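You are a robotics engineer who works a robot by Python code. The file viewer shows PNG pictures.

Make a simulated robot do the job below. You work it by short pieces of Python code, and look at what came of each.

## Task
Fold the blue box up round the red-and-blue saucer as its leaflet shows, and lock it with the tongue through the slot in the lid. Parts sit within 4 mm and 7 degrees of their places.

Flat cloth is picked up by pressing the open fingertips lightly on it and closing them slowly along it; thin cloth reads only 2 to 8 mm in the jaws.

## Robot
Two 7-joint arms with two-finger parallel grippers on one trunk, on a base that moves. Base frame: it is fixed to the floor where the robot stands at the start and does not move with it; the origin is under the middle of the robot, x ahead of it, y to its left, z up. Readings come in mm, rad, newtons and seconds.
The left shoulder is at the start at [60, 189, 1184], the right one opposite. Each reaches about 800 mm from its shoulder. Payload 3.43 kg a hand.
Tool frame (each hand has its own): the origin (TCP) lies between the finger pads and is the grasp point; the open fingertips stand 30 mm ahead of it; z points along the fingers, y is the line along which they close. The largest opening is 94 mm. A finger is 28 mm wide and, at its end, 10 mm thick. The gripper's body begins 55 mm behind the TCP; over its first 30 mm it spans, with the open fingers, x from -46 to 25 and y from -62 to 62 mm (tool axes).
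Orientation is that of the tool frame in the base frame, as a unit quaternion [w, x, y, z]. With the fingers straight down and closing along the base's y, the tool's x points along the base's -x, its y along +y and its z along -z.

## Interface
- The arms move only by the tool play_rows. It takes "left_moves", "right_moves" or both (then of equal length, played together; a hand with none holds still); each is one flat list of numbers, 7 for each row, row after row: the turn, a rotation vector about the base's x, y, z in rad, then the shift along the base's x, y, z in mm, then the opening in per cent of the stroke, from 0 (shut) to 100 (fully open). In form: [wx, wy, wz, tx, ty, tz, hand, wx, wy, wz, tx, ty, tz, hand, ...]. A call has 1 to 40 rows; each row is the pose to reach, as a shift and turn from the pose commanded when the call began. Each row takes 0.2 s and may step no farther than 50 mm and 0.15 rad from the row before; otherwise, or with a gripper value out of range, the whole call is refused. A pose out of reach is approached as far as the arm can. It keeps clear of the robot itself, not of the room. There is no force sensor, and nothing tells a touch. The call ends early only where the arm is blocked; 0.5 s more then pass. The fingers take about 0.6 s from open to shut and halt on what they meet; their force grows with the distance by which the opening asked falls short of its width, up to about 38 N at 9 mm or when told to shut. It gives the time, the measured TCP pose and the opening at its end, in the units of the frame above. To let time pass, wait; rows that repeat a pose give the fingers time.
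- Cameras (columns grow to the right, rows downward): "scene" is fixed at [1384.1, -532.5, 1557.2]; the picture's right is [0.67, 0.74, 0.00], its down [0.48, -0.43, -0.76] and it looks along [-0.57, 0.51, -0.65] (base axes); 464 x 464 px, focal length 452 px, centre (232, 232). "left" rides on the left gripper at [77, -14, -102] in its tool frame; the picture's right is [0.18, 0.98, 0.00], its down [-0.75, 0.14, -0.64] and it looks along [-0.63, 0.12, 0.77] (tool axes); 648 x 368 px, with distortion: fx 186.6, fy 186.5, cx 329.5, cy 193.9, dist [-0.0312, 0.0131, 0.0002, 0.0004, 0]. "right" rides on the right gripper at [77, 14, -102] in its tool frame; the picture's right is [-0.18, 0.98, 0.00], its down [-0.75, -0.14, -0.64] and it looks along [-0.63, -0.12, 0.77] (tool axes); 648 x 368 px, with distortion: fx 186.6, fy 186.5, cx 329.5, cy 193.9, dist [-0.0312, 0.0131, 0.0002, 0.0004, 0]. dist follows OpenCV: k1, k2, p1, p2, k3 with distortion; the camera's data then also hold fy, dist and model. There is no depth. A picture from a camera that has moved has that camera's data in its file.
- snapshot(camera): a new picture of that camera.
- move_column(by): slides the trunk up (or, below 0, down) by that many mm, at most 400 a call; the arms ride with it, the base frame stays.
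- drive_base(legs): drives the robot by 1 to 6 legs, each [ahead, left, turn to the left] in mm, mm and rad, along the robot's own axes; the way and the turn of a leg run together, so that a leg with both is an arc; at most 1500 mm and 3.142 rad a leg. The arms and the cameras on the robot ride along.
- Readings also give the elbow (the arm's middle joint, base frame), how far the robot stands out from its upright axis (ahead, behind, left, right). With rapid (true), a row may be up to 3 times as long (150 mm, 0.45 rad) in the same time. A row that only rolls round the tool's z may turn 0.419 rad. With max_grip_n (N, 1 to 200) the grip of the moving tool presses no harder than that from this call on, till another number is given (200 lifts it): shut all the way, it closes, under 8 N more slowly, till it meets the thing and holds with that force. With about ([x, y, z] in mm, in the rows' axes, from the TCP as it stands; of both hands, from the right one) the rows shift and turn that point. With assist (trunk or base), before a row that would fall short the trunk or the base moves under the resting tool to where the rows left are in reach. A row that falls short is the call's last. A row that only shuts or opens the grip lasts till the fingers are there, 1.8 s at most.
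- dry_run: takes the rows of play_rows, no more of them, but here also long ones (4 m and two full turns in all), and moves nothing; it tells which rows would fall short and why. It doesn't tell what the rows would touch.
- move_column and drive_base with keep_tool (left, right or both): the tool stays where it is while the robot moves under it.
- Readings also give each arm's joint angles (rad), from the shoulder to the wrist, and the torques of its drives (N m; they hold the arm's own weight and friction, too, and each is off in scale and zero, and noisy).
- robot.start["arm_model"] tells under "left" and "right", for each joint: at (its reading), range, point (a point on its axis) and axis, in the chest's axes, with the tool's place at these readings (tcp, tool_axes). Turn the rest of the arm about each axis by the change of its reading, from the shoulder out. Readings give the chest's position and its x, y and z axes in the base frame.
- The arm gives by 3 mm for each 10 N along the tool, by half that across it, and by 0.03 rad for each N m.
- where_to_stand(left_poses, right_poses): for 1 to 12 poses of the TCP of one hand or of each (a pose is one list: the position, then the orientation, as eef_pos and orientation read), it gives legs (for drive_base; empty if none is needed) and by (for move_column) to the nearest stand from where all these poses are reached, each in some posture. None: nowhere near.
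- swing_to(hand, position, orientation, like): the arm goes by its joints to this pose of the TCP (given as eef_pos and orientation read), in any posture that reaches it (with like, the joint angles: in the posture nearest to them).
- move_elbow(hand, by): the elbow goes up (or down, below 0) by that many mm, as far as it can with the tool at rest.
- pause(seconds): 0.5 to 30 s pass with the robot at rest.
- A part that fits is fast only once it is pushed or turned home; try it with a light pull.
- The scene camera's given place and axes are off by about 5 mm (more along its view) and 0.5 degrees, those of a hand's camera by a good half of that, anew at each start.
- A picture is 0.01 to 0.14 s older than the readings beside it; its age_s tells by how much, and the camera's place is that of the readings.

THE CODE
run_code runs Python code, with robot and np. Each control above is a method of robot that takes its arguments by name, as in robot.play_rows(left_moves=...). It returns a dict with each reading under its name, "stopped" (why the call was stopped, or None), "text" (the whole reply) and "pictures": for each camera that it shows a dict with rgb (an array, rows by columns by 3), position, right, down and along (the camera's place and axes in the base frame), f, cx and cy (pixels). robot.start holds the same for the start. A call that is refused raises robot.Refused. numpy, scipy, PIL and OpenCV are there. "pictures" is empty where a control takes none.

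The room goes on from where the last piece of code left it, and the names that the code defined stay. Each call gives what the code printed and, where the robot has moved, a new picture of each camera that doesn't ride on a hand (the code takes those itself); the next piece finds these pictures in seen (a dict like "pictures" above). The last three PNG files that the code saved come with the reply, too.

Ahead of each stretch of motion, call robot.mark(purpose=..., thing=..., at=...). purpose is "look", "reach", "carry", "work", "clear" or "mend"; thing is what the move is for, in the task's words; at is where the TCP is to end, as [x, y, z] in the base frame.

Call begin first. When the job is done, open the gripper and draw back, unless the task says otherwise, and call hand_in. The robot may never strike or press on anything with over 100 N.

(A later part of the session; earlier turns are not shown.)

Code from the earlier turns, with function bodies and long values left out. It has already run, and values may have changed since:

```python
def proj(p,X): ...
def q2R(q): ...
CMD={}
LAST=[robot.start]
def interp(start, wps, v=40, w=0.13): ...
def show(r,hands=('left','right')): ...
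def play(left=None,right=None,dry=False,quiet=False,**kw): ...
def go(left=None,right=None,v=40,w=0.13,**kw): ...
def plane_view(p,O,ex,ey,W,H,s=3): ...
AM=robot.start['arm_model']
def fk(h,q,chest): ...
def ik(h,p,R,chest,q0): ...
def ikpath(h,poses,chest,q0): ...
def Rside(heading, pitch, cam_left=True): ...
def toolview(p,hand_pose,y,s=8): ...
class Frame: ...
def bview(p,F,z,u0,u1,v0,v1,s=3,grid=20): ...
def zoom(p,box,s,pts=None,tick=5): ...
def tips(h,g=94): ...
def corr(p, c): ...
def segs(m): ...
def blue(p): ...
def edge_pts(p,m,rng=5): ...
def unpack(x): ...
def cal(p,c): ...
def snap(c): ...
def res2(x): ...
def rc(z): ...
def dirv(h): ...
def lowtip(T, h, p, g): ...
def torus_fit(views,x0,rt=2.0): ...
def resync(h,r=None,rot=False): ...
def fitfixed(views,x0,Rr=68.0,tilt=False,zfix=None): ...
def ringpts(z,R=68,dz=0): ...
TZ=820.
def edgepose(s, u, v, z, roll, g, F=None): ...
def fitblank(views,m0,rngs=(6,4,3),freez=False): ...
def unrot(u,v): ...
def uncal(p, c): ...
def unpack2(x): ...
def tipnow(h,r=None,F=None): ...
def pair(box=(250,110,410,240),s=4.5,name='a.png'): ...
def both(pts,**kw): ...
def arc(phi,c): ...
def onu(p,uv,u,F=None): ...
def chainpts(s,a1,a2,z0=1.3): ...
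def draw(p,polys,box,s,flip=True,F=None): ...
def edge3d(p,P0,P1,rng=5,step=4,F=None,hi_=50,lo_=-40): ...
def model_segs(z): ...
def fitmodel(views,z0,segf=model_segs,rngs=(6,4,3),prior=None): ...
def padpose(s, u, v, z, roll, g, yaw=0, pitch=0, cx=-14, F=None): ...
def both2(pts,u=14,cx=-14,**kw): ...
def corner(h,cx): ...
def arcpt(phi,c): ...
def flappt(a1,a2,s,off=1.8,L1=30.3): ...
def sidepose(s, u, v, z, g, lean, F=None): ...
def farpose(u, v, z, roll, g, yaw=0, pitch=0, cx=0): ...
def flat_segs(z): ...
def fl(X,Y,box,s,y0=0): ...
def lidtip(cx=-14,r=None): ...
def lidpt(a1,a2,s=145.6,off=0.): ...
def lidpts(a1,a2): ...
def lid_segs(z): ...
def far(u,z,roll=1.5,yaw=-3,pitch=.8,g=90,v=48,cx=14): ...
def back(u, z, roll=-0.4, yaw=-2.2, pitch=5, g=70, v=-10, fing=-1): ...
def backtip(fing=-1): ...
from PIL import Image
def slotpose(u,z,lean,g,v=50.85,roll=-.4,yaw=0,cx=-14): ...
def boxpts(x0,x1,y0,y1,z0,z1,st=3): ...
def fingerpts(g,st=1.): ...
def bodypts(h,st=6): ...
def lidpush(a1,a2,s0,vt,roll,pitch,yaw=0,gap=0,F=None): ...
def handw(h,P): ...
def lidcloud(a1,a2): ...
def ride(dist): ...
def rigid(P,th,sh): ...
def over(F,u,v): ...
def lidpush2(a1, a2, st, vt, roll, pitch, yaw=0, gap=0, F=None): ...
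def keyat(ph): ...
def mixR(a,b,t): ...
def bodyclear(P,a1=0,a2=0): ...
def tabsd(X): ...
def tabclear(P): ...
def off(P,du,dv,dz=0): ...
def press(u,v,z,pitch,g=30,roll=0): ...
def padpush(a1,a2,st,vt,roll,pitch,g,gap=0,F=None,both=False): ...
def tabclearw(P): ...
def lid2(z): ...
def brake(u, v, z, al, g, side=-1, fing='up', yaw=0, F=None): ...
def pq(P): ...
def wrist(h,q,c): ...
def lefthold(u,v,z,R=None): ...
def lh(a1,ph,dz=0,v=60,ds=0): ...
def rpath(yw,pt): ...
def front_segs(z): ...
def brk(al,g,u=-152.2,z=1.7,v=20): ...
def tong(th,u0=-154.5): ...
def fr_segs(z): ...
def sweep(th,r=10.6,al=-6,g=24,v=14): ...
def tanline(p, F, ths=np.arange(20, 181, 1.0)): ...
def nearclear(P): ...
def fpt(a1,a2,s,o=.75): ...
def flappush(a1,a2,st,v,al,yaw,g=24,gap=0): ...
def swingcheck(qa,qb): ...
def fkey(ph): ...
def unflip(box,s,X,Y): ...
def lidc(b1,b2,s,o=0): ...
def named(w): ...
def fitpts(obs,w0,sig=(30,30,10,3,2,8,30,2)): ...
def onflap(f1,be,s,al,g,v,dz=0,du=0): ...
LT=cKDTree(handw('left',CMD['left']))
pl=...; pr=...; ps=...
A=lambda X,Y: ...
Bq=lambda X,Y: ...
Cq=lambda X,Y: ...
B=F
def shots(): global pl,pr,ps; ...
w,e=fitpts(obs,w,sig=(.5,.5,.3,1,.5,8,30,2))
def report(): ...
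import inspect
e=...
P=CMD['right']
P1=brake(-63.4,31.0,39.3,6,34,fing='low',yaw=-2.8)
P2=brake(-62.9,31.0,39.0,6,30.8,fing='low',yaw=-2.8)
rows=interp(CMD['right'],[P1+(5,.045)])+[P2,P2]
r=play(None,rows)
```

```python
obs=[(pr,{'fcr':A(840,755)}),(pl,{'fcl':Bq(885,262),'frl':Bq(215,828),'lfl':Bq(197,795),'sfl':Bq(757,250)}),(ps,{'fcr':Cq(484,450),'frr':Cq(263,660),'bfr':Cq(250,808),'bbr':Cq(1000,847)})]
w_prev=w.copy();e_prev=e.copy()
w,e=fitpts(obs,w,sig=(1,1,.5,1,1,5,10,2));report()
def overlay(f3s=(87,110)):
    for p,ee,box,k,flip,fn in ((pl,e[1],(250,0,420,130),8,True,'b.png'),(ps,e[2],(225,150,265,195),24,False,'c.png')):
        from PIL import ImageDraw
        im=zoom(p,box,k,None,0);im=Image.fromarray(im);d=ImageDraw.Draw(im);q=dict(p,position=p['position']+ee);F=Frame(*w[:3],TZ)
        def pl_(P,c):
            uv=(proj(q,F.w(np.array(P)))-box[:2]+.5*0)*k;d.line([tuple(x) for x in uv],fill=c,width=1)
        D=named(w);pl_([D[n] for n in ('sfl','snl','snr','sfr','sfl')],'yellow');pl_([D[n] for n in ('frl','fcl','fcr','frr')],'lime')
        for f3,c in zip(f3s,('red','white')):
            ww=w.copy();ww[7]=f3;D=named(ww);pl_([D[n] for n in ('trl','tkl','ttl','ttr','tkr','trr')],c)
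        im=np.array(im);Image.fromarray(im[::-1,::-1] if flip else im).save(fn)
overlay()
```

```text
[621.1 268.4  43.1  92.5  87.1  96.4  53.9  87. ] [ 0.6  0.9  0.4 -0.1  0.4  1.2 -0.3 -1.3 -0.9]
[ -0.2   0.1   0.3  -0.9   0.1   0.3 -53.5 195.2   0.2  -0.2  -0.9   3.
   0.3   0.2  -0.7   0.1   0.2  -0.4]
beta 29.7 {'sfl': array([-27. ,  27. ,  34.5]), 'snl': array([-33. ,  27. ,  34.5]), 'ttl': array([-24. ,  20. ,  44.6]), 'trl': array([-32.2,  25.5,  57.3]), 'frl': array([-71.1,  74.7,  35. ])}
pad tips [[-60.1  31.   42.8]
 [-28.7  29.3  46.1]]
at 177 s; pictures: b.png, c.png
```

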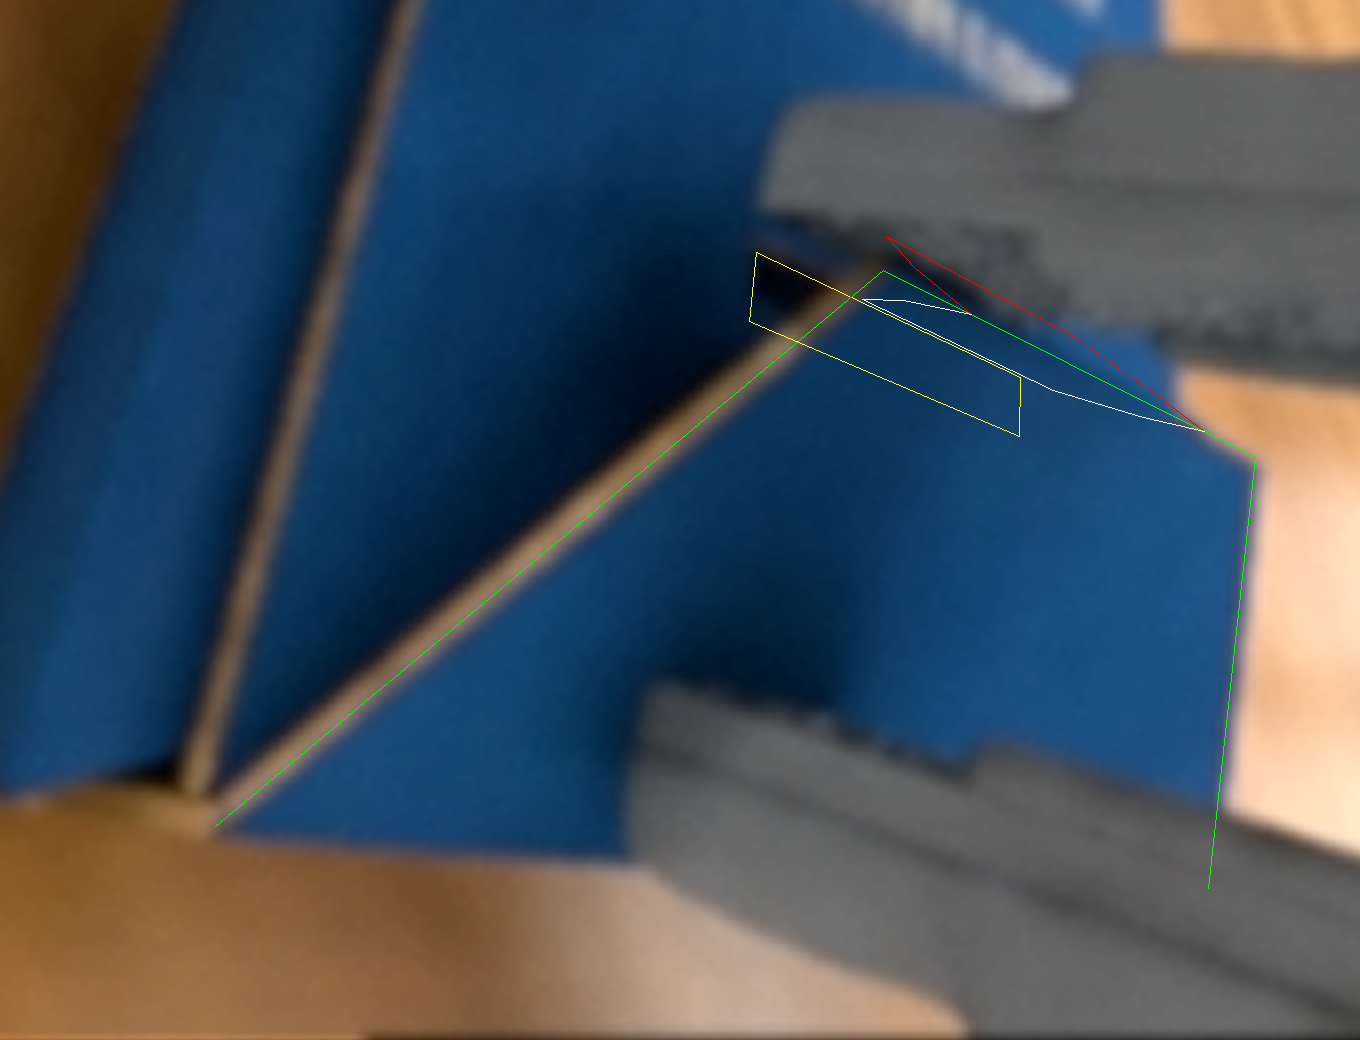

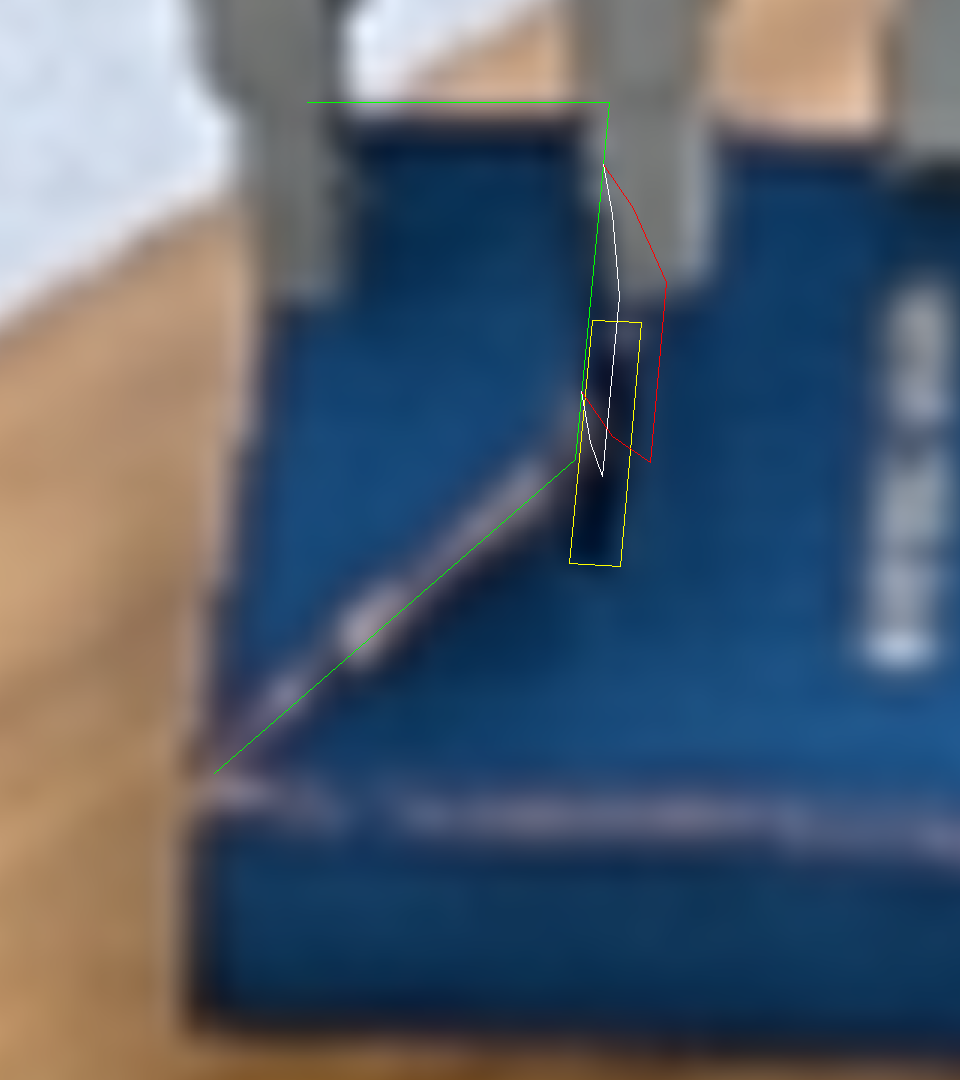

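```python
obs=[(pr,{'fcr':A(840,755)}),(pl,{'fcl':Bq(885,262),'frl':Bq(215,828),'lnl':Bq(197,795),'sfl':Bq(757,250)}),(ps,{'fcr':Cq(484,450),'frr':Cq(263,660),'bfr':Cq(250,808),'bbr':Cq(1000,847)})]
w,e=fitpts(obs,w_prev,sig=(1,1,.5,1,1,5,10,2));report()
# inner fingertip as the left camera sees it
r=LAST[0];Pm=np.array(r['right_eef_pos'])+e[0];Rm=q2R(r['right_orientation']);g=r['right_gripper_width']
q=dict(pl,position=pl['position']+e[1])
for x in (-14,-12,-10):
    uv=proj(q,Pm+Rm.apply([[x,g/2,29.5],[x,-g/2,29.5]]));print(x,(np.array([420,130])-uv)*8)
print(Bq(762,208),Bq(655,682))
overlay((87,112))
```

```text
[621.8 268.9  42.5  92.3  87.9  93.8  57.7  87. ] [-0.1  0.6  0.1  0.   0.3  0.1 -0.5 -1.8 -0.7]
[-0.   0.1  0.  -0.4 -0.2  0.3  0.1 -0.6  0.1  1.7 -1.   3.3 -0.3 -0.1
 -0.5 -0.1  0.4 -0.1]
beta 28.5 {'sfl': array([-26.9,  27. ,  33.5]), 'snl': array([-32.9,  27. ,  33.5]), 'ttl': array([-25.4,  20. ,  43.7]), 'trl': array([-33.3,  25.5,  56.6]), 'frl': array([-72.7,  74.7,  35.1])}
pad tips [[-62.1  30.6  42.5]
 [-30.7  29.3  45.8]]
-14 [[658.314 669.998]
 [760.189 217.683]]
-12 [[674.758 674.859]
 [773.406 225.73 ]]
-10 [[690.874 679.619]
 [786.396 233.636]]
[324.625 103.875] [338.     44.625]
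at 177 s; pictures: b.png, c.png
```

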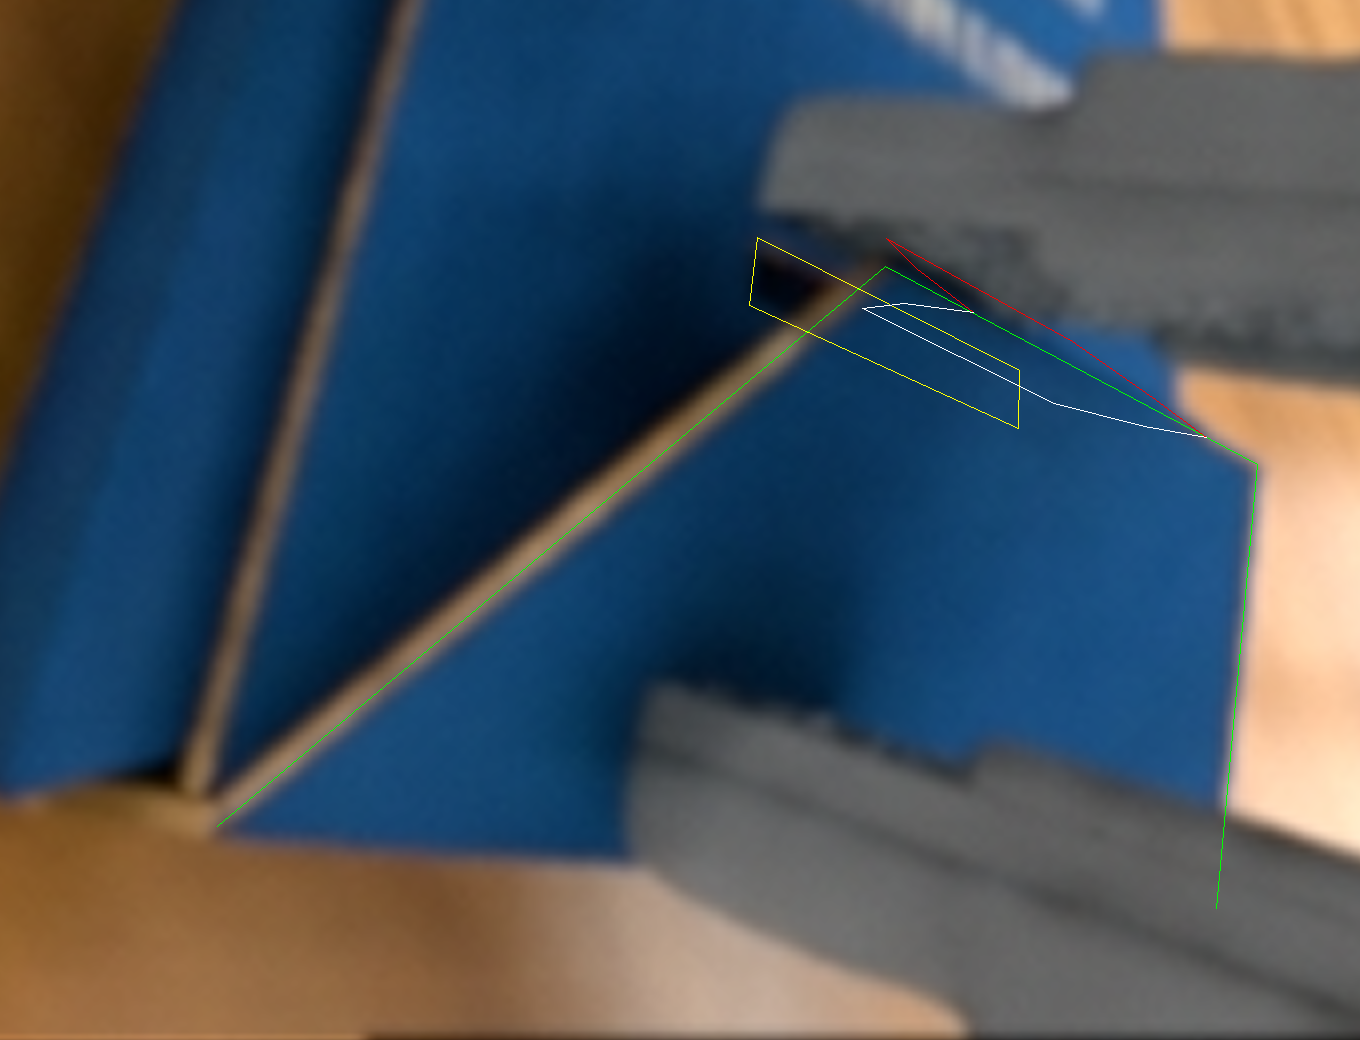

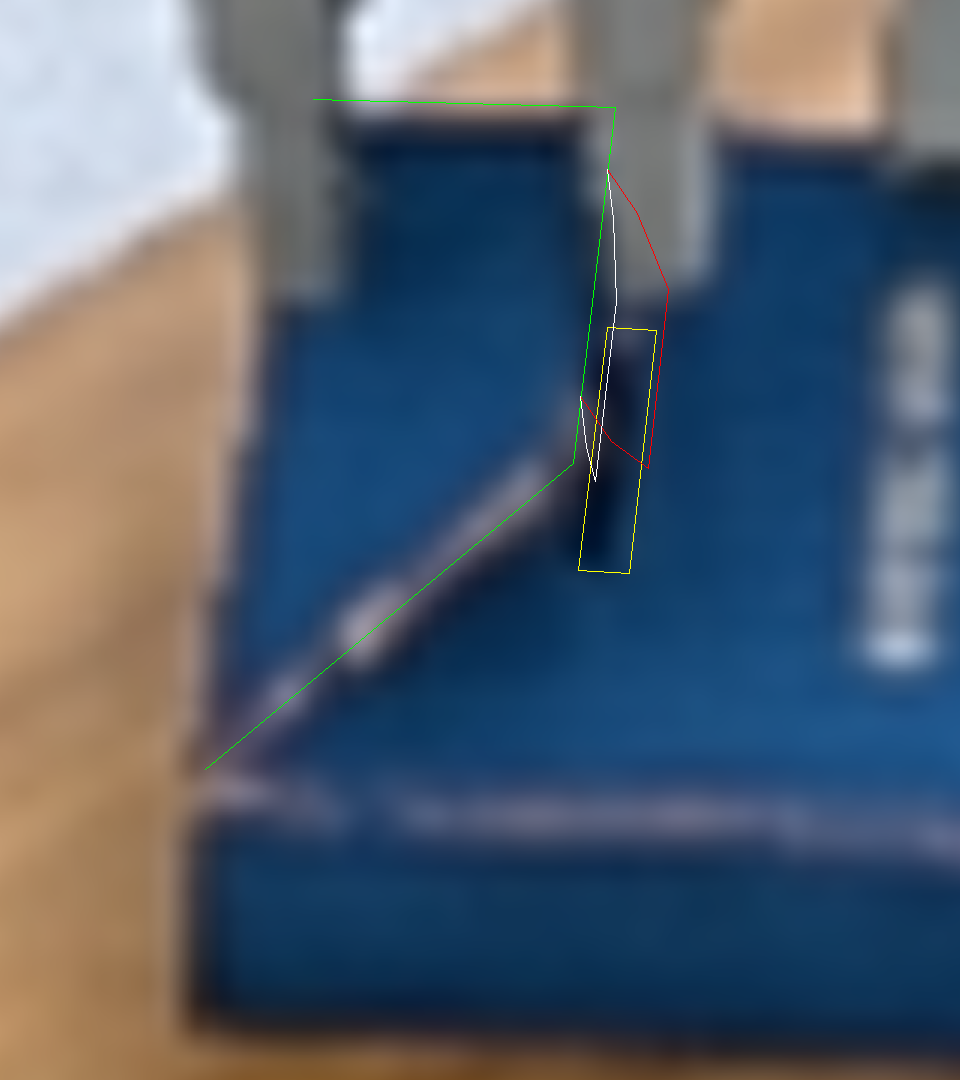

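```python
print(AM['right']['range'])
P3=brake(-63.9,31.0,36.6,6,30.8,fing='low',yaw=-2.8)
rows=interp(CMD['right'],[P3+(1.,.045)])
r=play(None,rows,dry=True)
if 'every row' in r['text']:
    robot.mark(purpose='work',thing='tongue',at=list(P3[0]))
    r=play(None,rows)
    shots();report()
```

```text
[[-2.25147, 2.25147], [-0.31416, 2.70526], [-0.45379, 1.65806], [0.03491, 2.56563], [-2.86234, 2.86234], [-2.00713, 0.95993], [-3.00197, 3.00197]]
every row is in reach
right pos [565.  257.  893.3] err [2.5 1.1 5.8] rot err [-0.   0.   0.3] w 31.5 q [-0.67  1.19  0.35  0.53  0.    0.96 -1.59]
t 178.0 stopped None
beta 28.5 {'sfl': array([-26.9,  27. ,  33.5]), 'snl': array([-32.9,  27. ,  33.5]), 'ttl': array([-25.4,  20. ,  43.7]), 'trl': array([-33.3,  25.5,  56.6]), 'frl': array([-72.7,  74.7,  35.1])}
pad tips [[-62.2  30.6  42.5]
 [-30.9  29.3  45.7]]
at 178 s; pictures: scene, a.png, b.png, c.png
```

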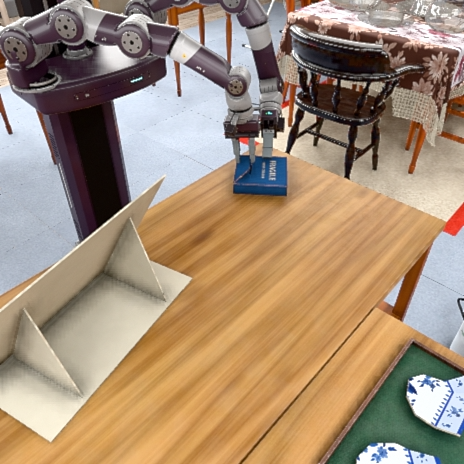

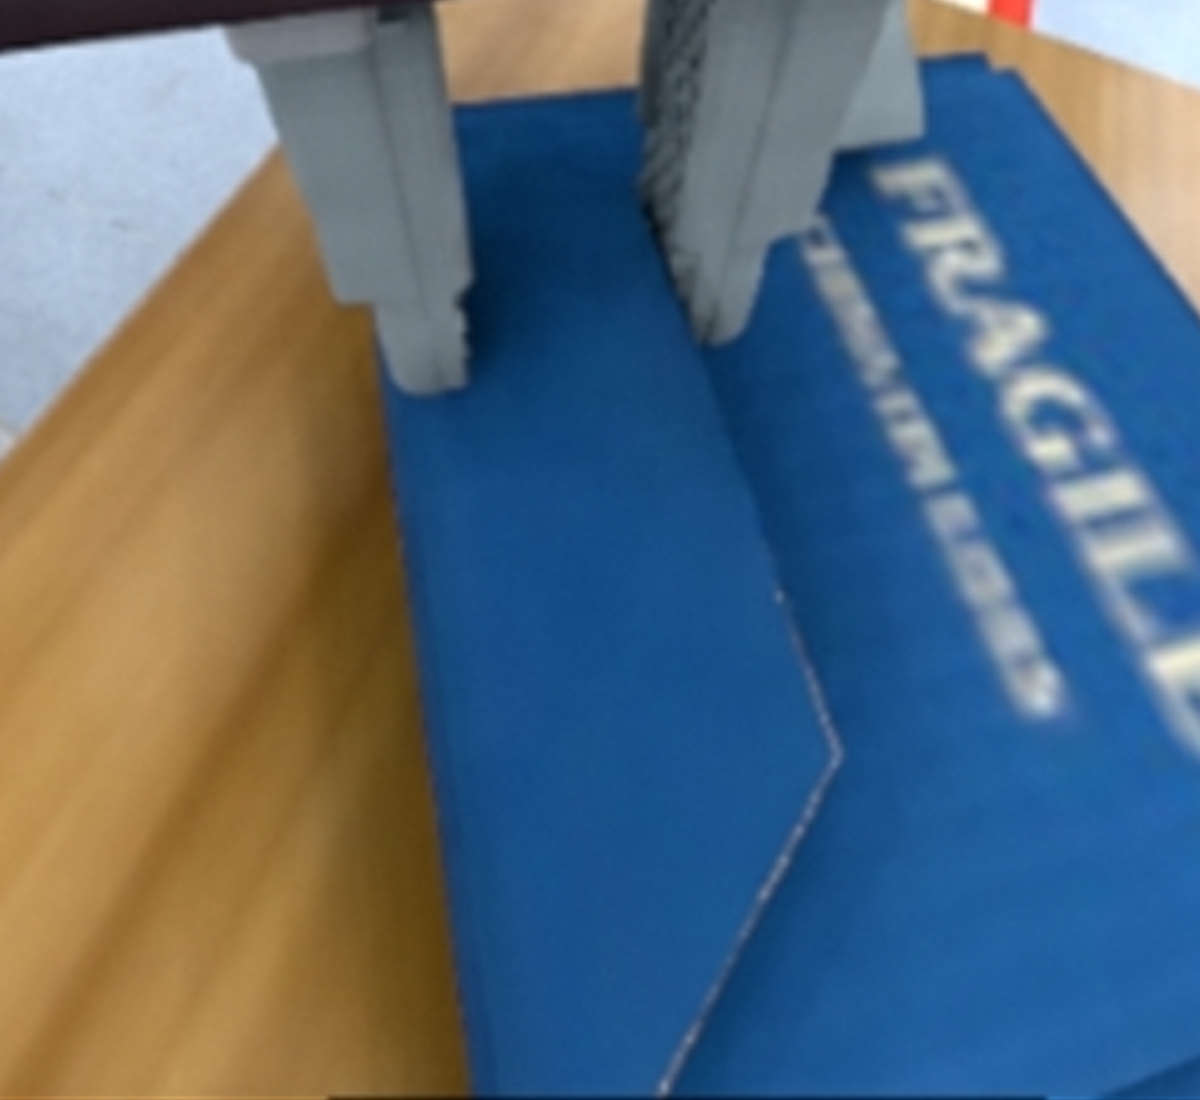

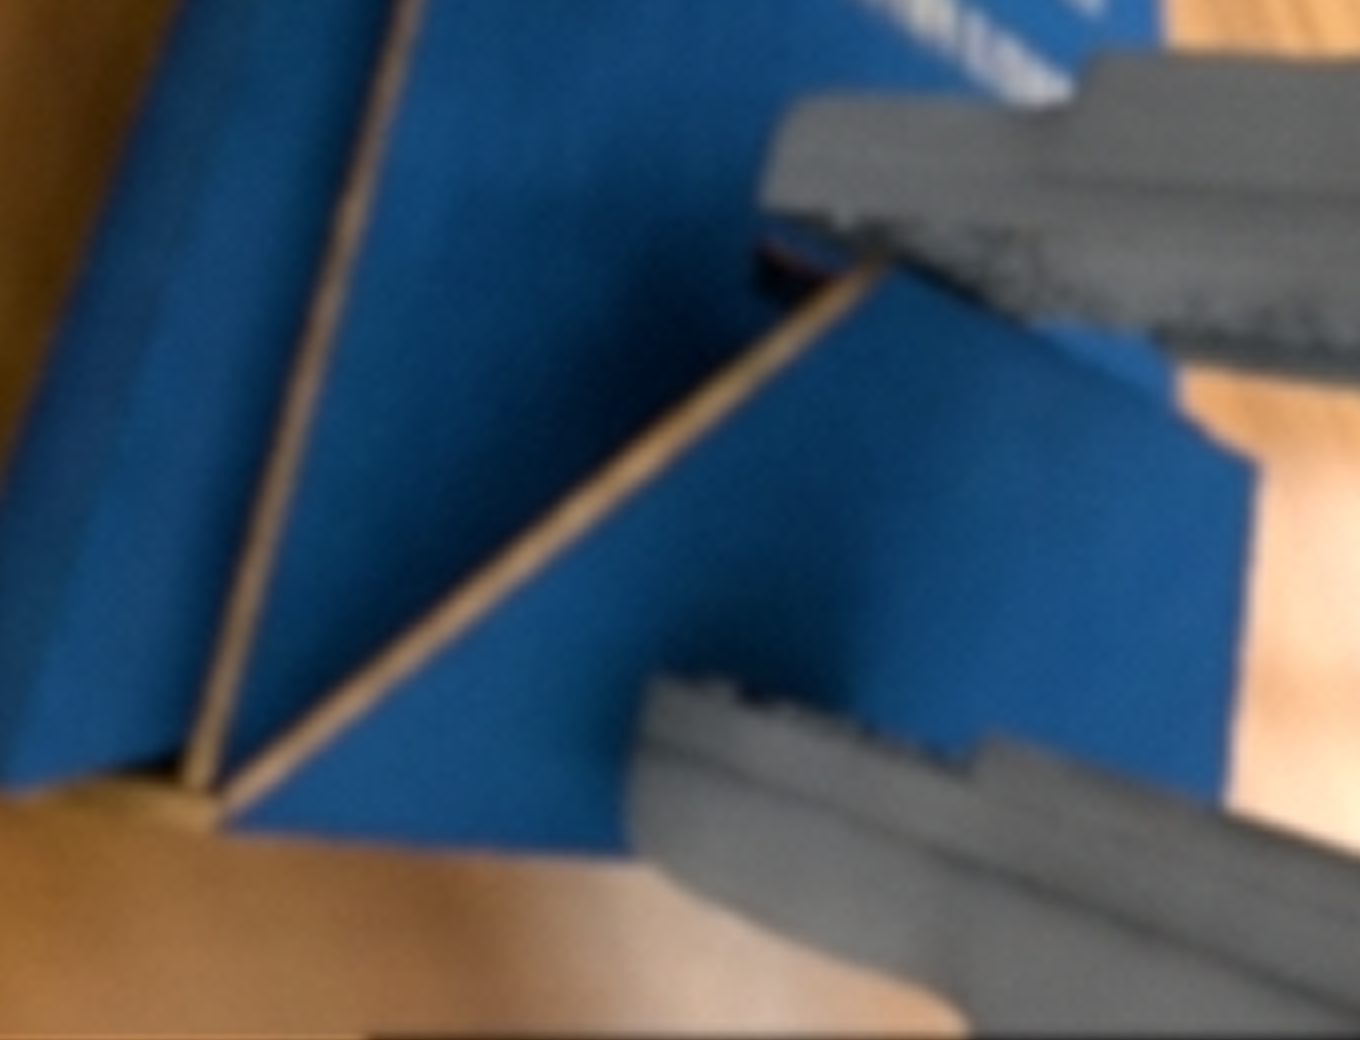

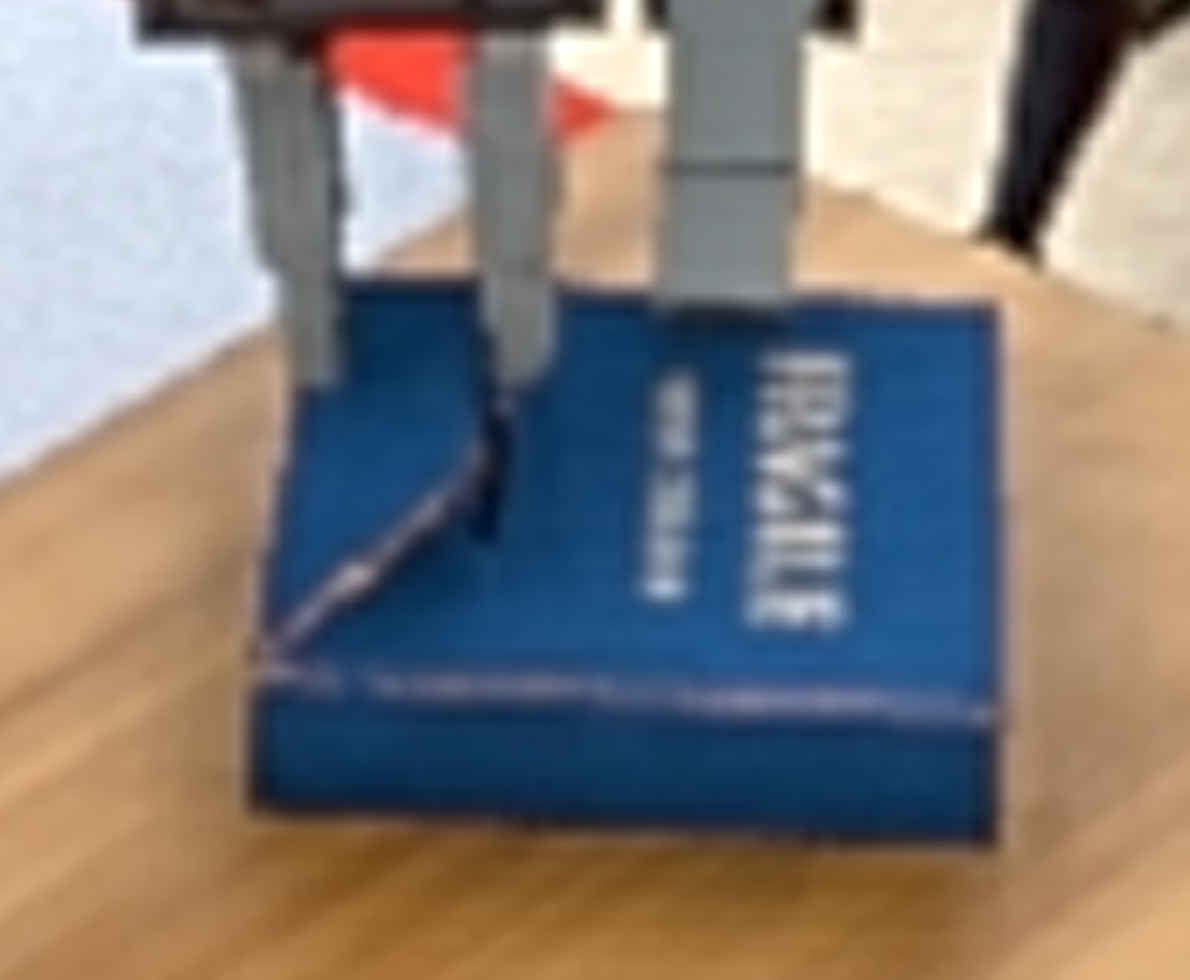

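```python
P4=brake(-65.4,31.0,36.8,6,30.8,fing='low',yaw=-2.8)
P5=(P4[0],P4[1],34.0)
rows=interp(CMD['right'],[P4+(1.,.045)])+[P4,P5,P5]
robot.mark(purpose='work',thing='tongue',at=list(P5[0]))
r=play(None,rows)
shots();report()
```

```text
right pos [561.7 255.  893.3] err [0.3 0.2 5.6] rot err [-0.1  0.1  0.3] w 36.1 q [-0.67  1.18  0.32  0.6   0.    0.93 -1.59]
t 179.1 stopped None
beta 28.5 {'sfl': array([-26.9,  27. ,  33.5]), 'snl': array([-32.9,  27. ,  33.5]), 'ttl': array([-25.4,  20. ,  43.7]), 'trl': array([-33.3,  25.5,  56.6]), 'frl': array([-72.7,  74.7,  35.1])}
pad tips [[-68.3  31.4  42.2]
 [-32.4  29.9  45.9]]
at 179 s; pictures: scene, a.png, b.png, c.png
```

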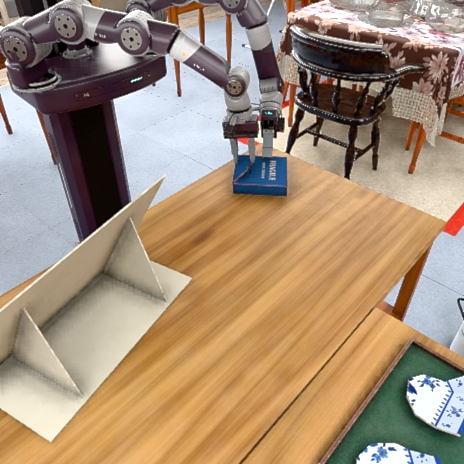

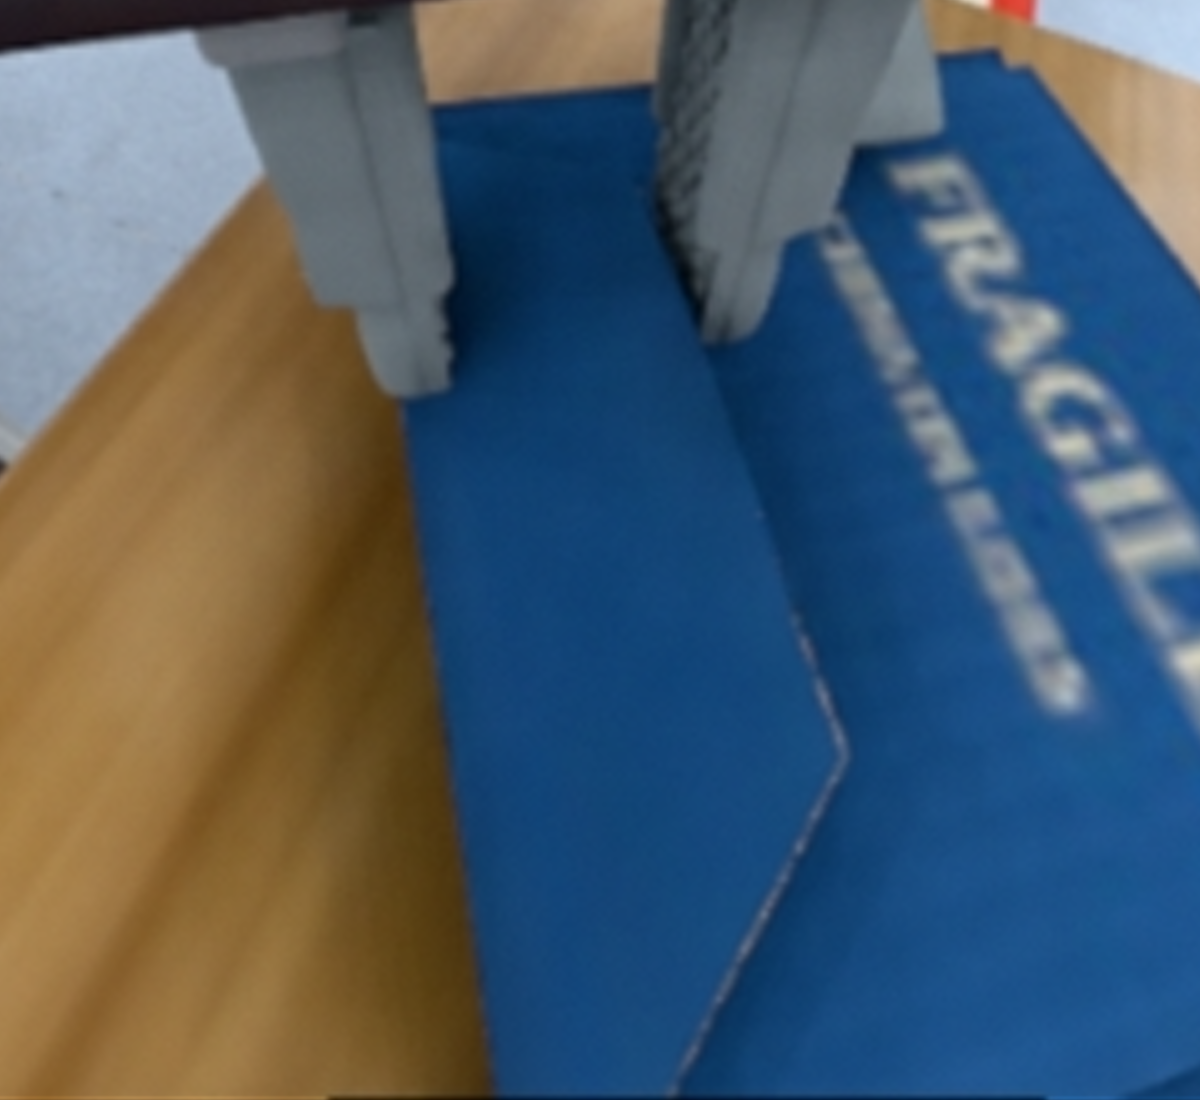

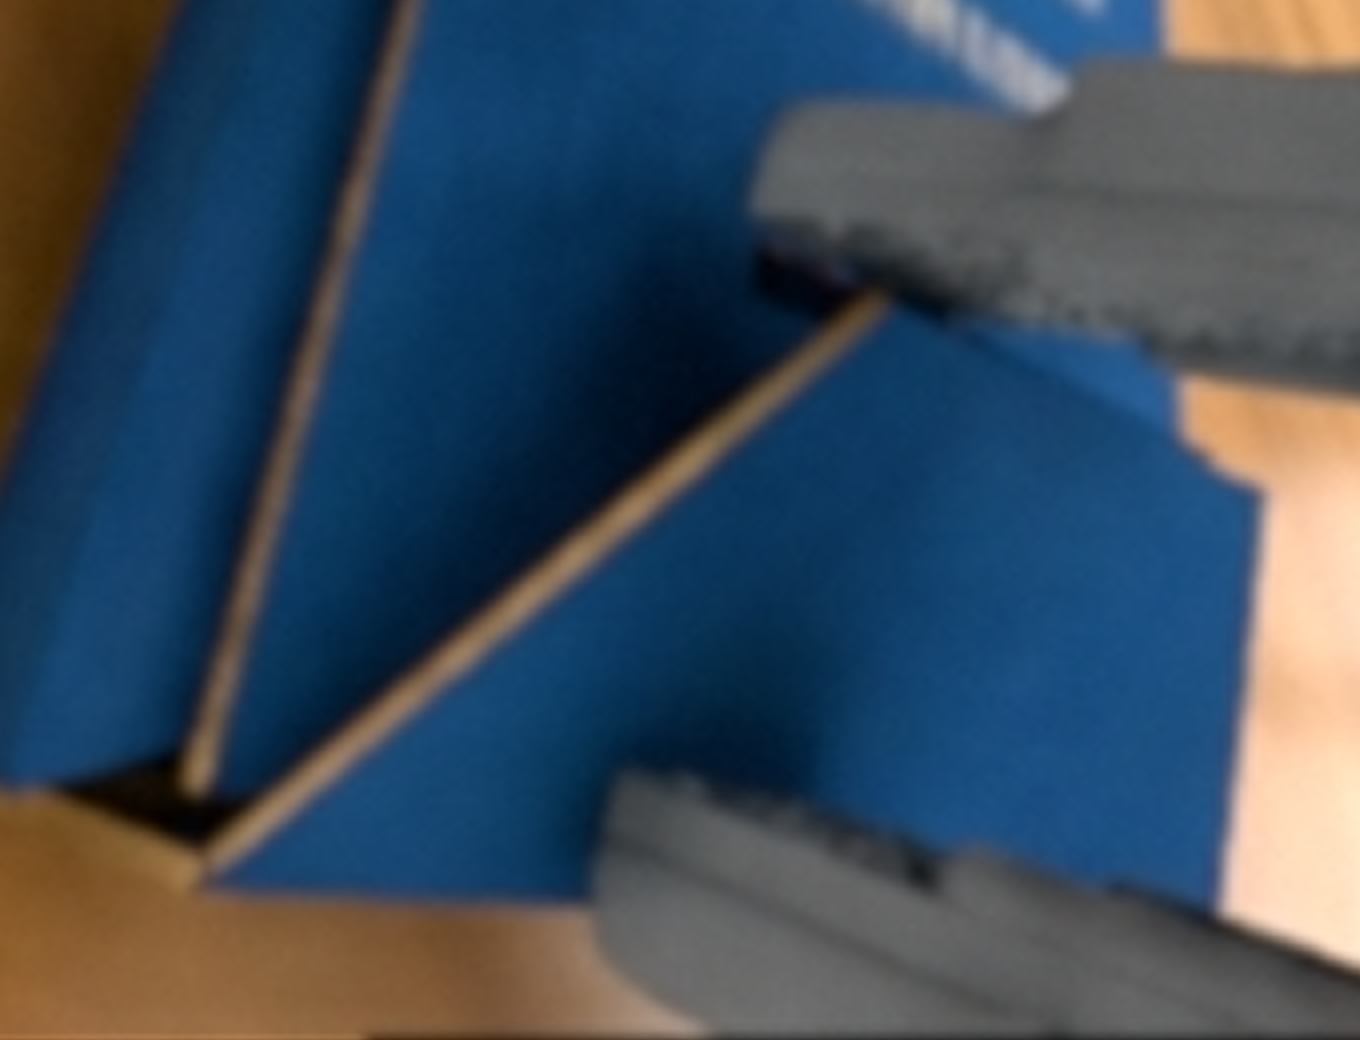

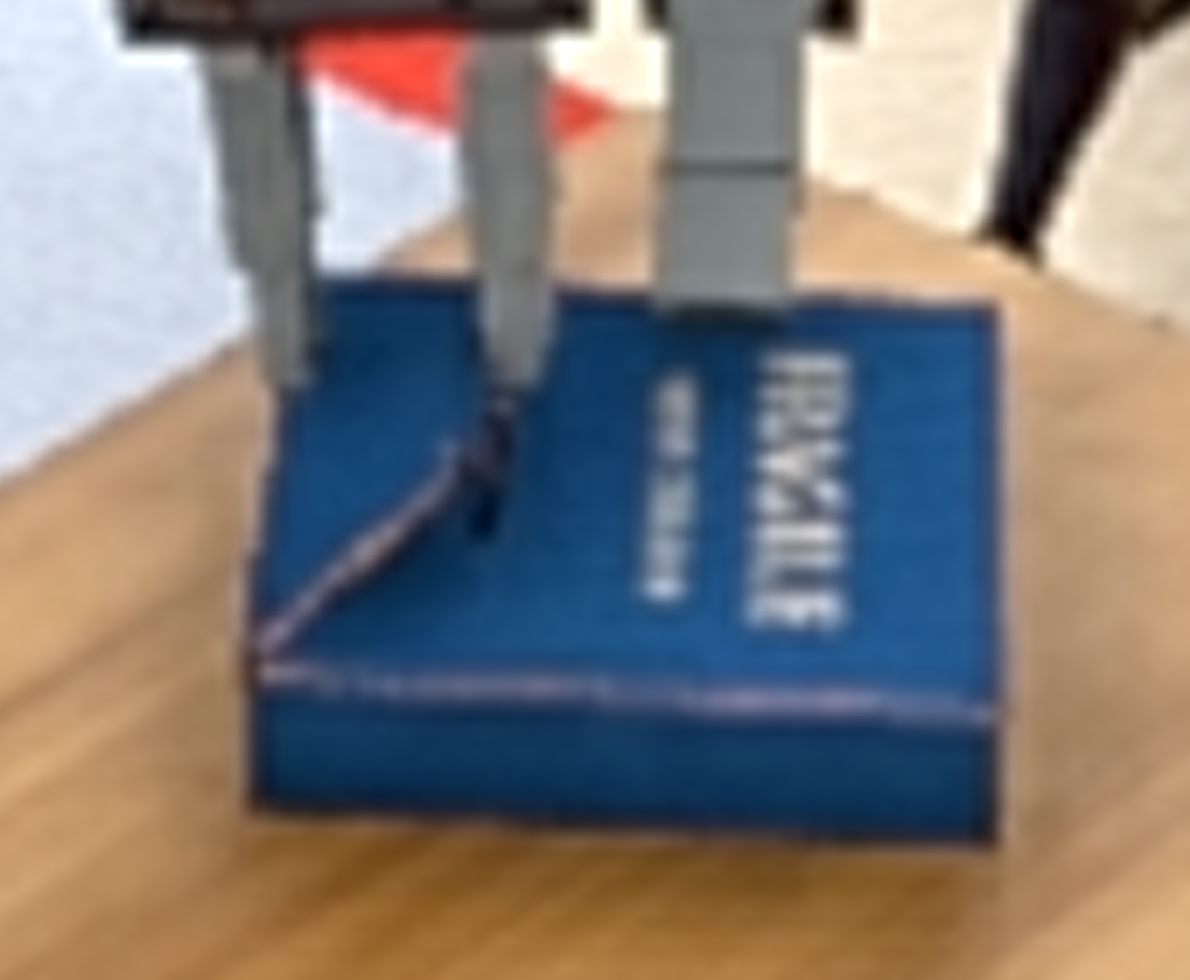

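```python
obs=[(pr,{'fcr':A(848,755)}),(pl,{'fcl':Bq(885,295),'frl':Bq(200,875),'lnl':Bq(197,797),'sfl':Bq(757,240)}),(ps,{'fcr':Cq(466,450),'frr':Cq(258,655),'bfr':Cq(250,808),'bbr':Cq(1000,847)})]
w,e=fitpts(obs,w,sig=(1,1,.5,1,1,5,10,2));report()
r=LAST[0];Pm=np.array(r['right_eef_pos'])+e[0];Rm=q2R(r['right_orientation']);g=r['right_gripper_width']
q=dict(pl,position=pl['position']+e[1])
uv=proj(q,Pm+Rm.apply([[-14,g/2,29.5],[-14,-g/2,29.5]]));print((np.array([420,130])-uv)*8)
print(r['right_joint torques'])
overlay((87,105))
```

```text
[622.1 268.8  42.6  92.   88.   90.5  60.1  87. ] [-0.8  0.9  0.1  0.7  0.4  0.4 -0.2 -1.7 -1. ]
[ 0.1  0.2 -0.1 -0.2 -0.1  0.3  0.  -0.4  0.1  0.7 -0.3  2.8 -0.8  0.3
 -0.4 -0.2  0.5 -0.2]
beta 29.4 {'sfl': array([-26.8,  27. ,  33.8]), 'snl': array([-32.8,  27. ,  33.8]), 'ttl': array([-27.5,  20. ,  44.5]), 'trl': array([-35.6,  25.5,  57.2]), 'frl': array([-74.7,  74.7,  35.2])}
pad tips [[-68.7  32.5  42.2]
 [-32.8  31.   45.8]]
[[617.651 783.967]
 [741.978 238.411]]
[-0.23, -13.48, -6.91, -2.02, 0.18, 0.11, 0.12]
at 179 s; pictures: b.png, c.png
```

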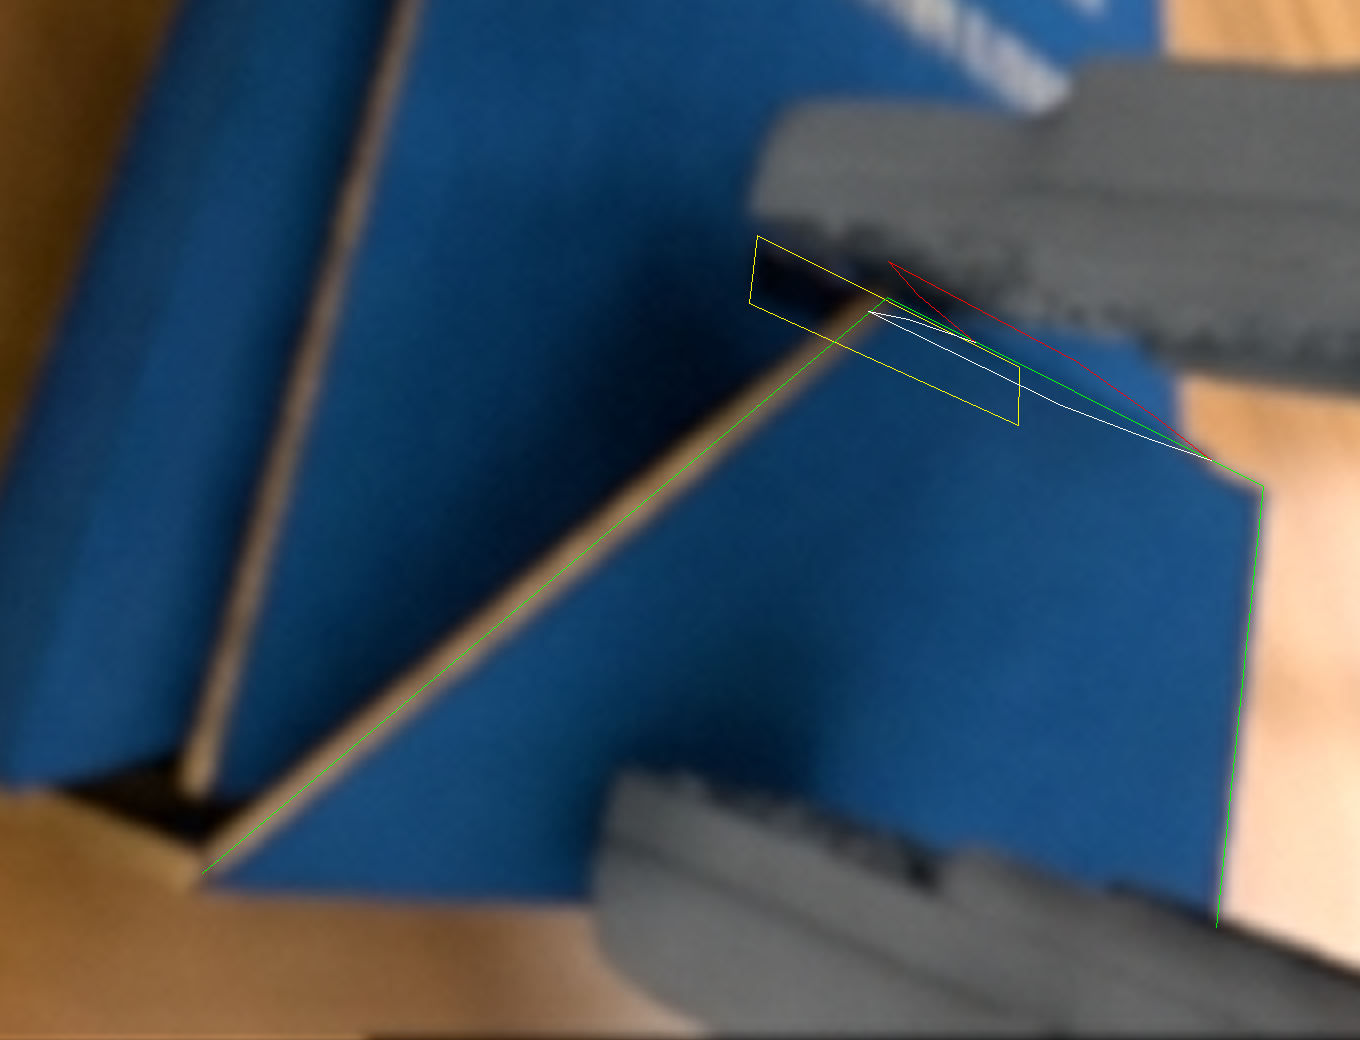

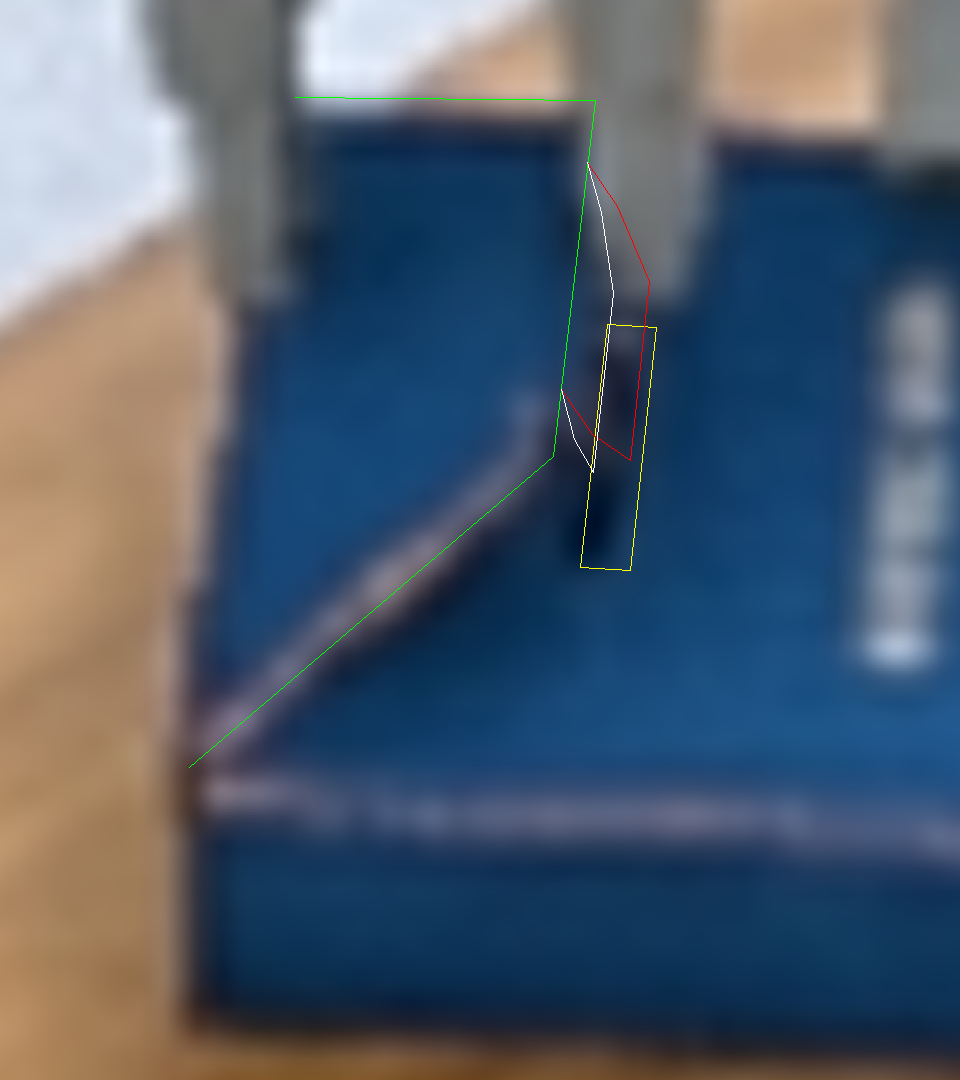

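```python
B=Frame(622.1,268.8,42.6,TZ)
def of(be,s,al,g,v,dz=0,du=0,f1=93.5):
    u,z=fpt(f1,180-be-f1,s);return brake(u+du,v,z+dz+.5,al,g,fing='low',yaw=-2.8)
P=CMD['right'];print(B.l(P[0]+P[1].apply([[0,17,29.5],[0,-17,29.5]])))
spec=[(38,8.5,6.5,34,31.4,-1.2),(46,12,7.5,34,30.5,-.3),(47,17,9,34,29,0),(46,22,10,29.3,27.5,0),(44,26,11,24.7,26,-.4),(41,27.5,12,20,25,-.7),(35,27.5,12,20,25,-1.1),(29,27.5,12,20,25,-1.4),(24,27,12,20,25,-1.6)]
rows=[of(*s) for s in spec]
# keep the TCP path smooth: use the planned (unlagged) opening for the pose
gp=[34,33,30,26,22.5,20,20,20,20]
rows=[(of(s[0],s[1],s[2],g_,s[4],s[5])[0],rw[1],s[3]) for s,g_,rw in zip(spec,gp,rows)]
for P in rows:
    print(B.l(P[0]).round(1),B.l(P[0]+P[1].apply([[0,P[2]/2,29.5],[0,-P[2]/2,29.5]])).round(1).ravel(),round(LT.query(handw('right',P))[0].min(),1))
print(round(LT.query(handw('right',CMD['right']))[0].min(),1))
r=play(None,rows,dry=True)
for al in (10,8,6):
    r=play(None,rows+[of(22,27,al,20,25,-1.6,-4),of(22,27,al,20,25,-1.6,-7),of(15,27,al,20,25,-1.6,-8)],dry=True)
ch=LAST[0]['chest position']+[0.011];q0=np.array(LAST[0]['right_joint angles'])
for P in rows: q0,er=ik('right',P[0],P[1],ch,q0);print(q0.round(2),round(er,1))
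```

```text
[[-67.931  31.487  36.633]
 [-34.159  29.81   40.187]]
[-53.1  30.7  71.5] [-66.7  31.4  40.3 -32.9  29.7  44.1] 10.6
[-52.6  29.9  75.9] [-65.6  30.5  44.4 -31.9  28.9  48.9] 11.3
[-51.7  28.5  80.1] [-63.8  29.1  48.3 -30.3  27.5  53.6] 12.5
[-50.5  27.1  83.3] [-59.8  27.6  51.7 -30.9  26.2  56.8] 14.6
[-49.3  25.7  84.9] [-55.8  26.1  53.6 -31.6  24.9  58.3] 16.7
[-49.   24.8  84.5] [-52.6  25.   53.5 -33.1  24.   57.7] 17.6
[-47.1  24.8  81.9] [-50.8  25.   50.9 -31.3  24.   55.1] 16.6
[-45.6  24.8  79.2] [-49.2  25.   48.2 -29.7  24.   52.4] 16.1
[-44.9  24.8  76.6] [-48.5  25.   45.7 -29.   24.   49.9] 16.1
10.4
every row is in reach
every row is in reach
every row is in reach
every row is in reach
[-0.68  1.2   0.31  0.58  0.    0.93 -1.59] 0.0
[-0.68  1.17  0.33  0.6   0.    0.9  -1.59] 0.0
[-0.68  1.13  0.36  0.63  0.    0.86 -1.59] 0.0
[-0.67  1.11  0.38  0.65  0.01  0.84 -1.59] 0.0
[-0.67  1.09  0.39  0.66  0.01  0.81 -1.6 ] 0.0
[-0.67  1.07  0.41  0.67  0.01  0.78 -1.6 ] 0.0
[-0.67  1.09  0.4   0.66  0.01  0.78 -1.6 ] 0.0
[-0.67  1.11  0.39  0.65  0.01  0.79 -1.6 ] 0.0
[-0.67  1.12  0.39  0.64  0.01  0.79 -1.6 ] 0.0
at 179 s; pictures: scene
```

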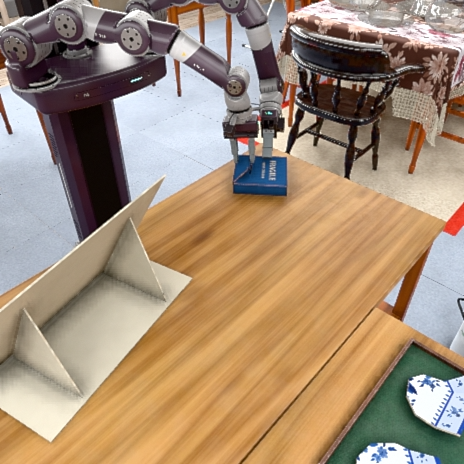

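```python
spec=[(38,8.5,6.5,34,31.4,-1.2),(46,12,7.5,34,30.5,-.3),(47,17,8.5,34,29,0),(46,22,9.5,29.3,27.5,0),(44,26,10,24.7,26,-.4),(41,27.5,10,20,25,-.7),(35,27.5,10,20,25,-1.1),(29,27.5,10,20,25,-1.4),(24.5,27,10,20,25,-1.6)]
rows=[of(s[0],s[1],s[2],g_,s[4],s[5])[:2]+(s[3],) for s,g_ in zip(spec,gp)]
robot.mark(purpose='mend',thing='front flap',at=list(rows[-1][0]))
r=play(None,rows)
shots();report()
```

```text
right pos [572.3 258.9 901.5] err [-0.7  1.6  4.8] rot err [-0.1  0.   0.2] w 21.7 q [-0.66  1.15  0.32  0.65  0.    0.84 -1.6 ]
t 181.5 stopped None
beta 29.4 {'sfl': array([-26.8,  27. ,  33.8]), 'snl': array([-32.8,  27. ,  33.8]), 'ttl': array([-27.5,  20. ,  44.5]), 'trl': array([-35.6,  25.5,  57.2]), 'frl': array([-74.7,  74.7,  35.2])}
pad tips [[-48.9  27.8  50.6]
 [-27.5  26.9  54.4]]
at 181 s; pictures: scene, a.png, b.png, c.png
```

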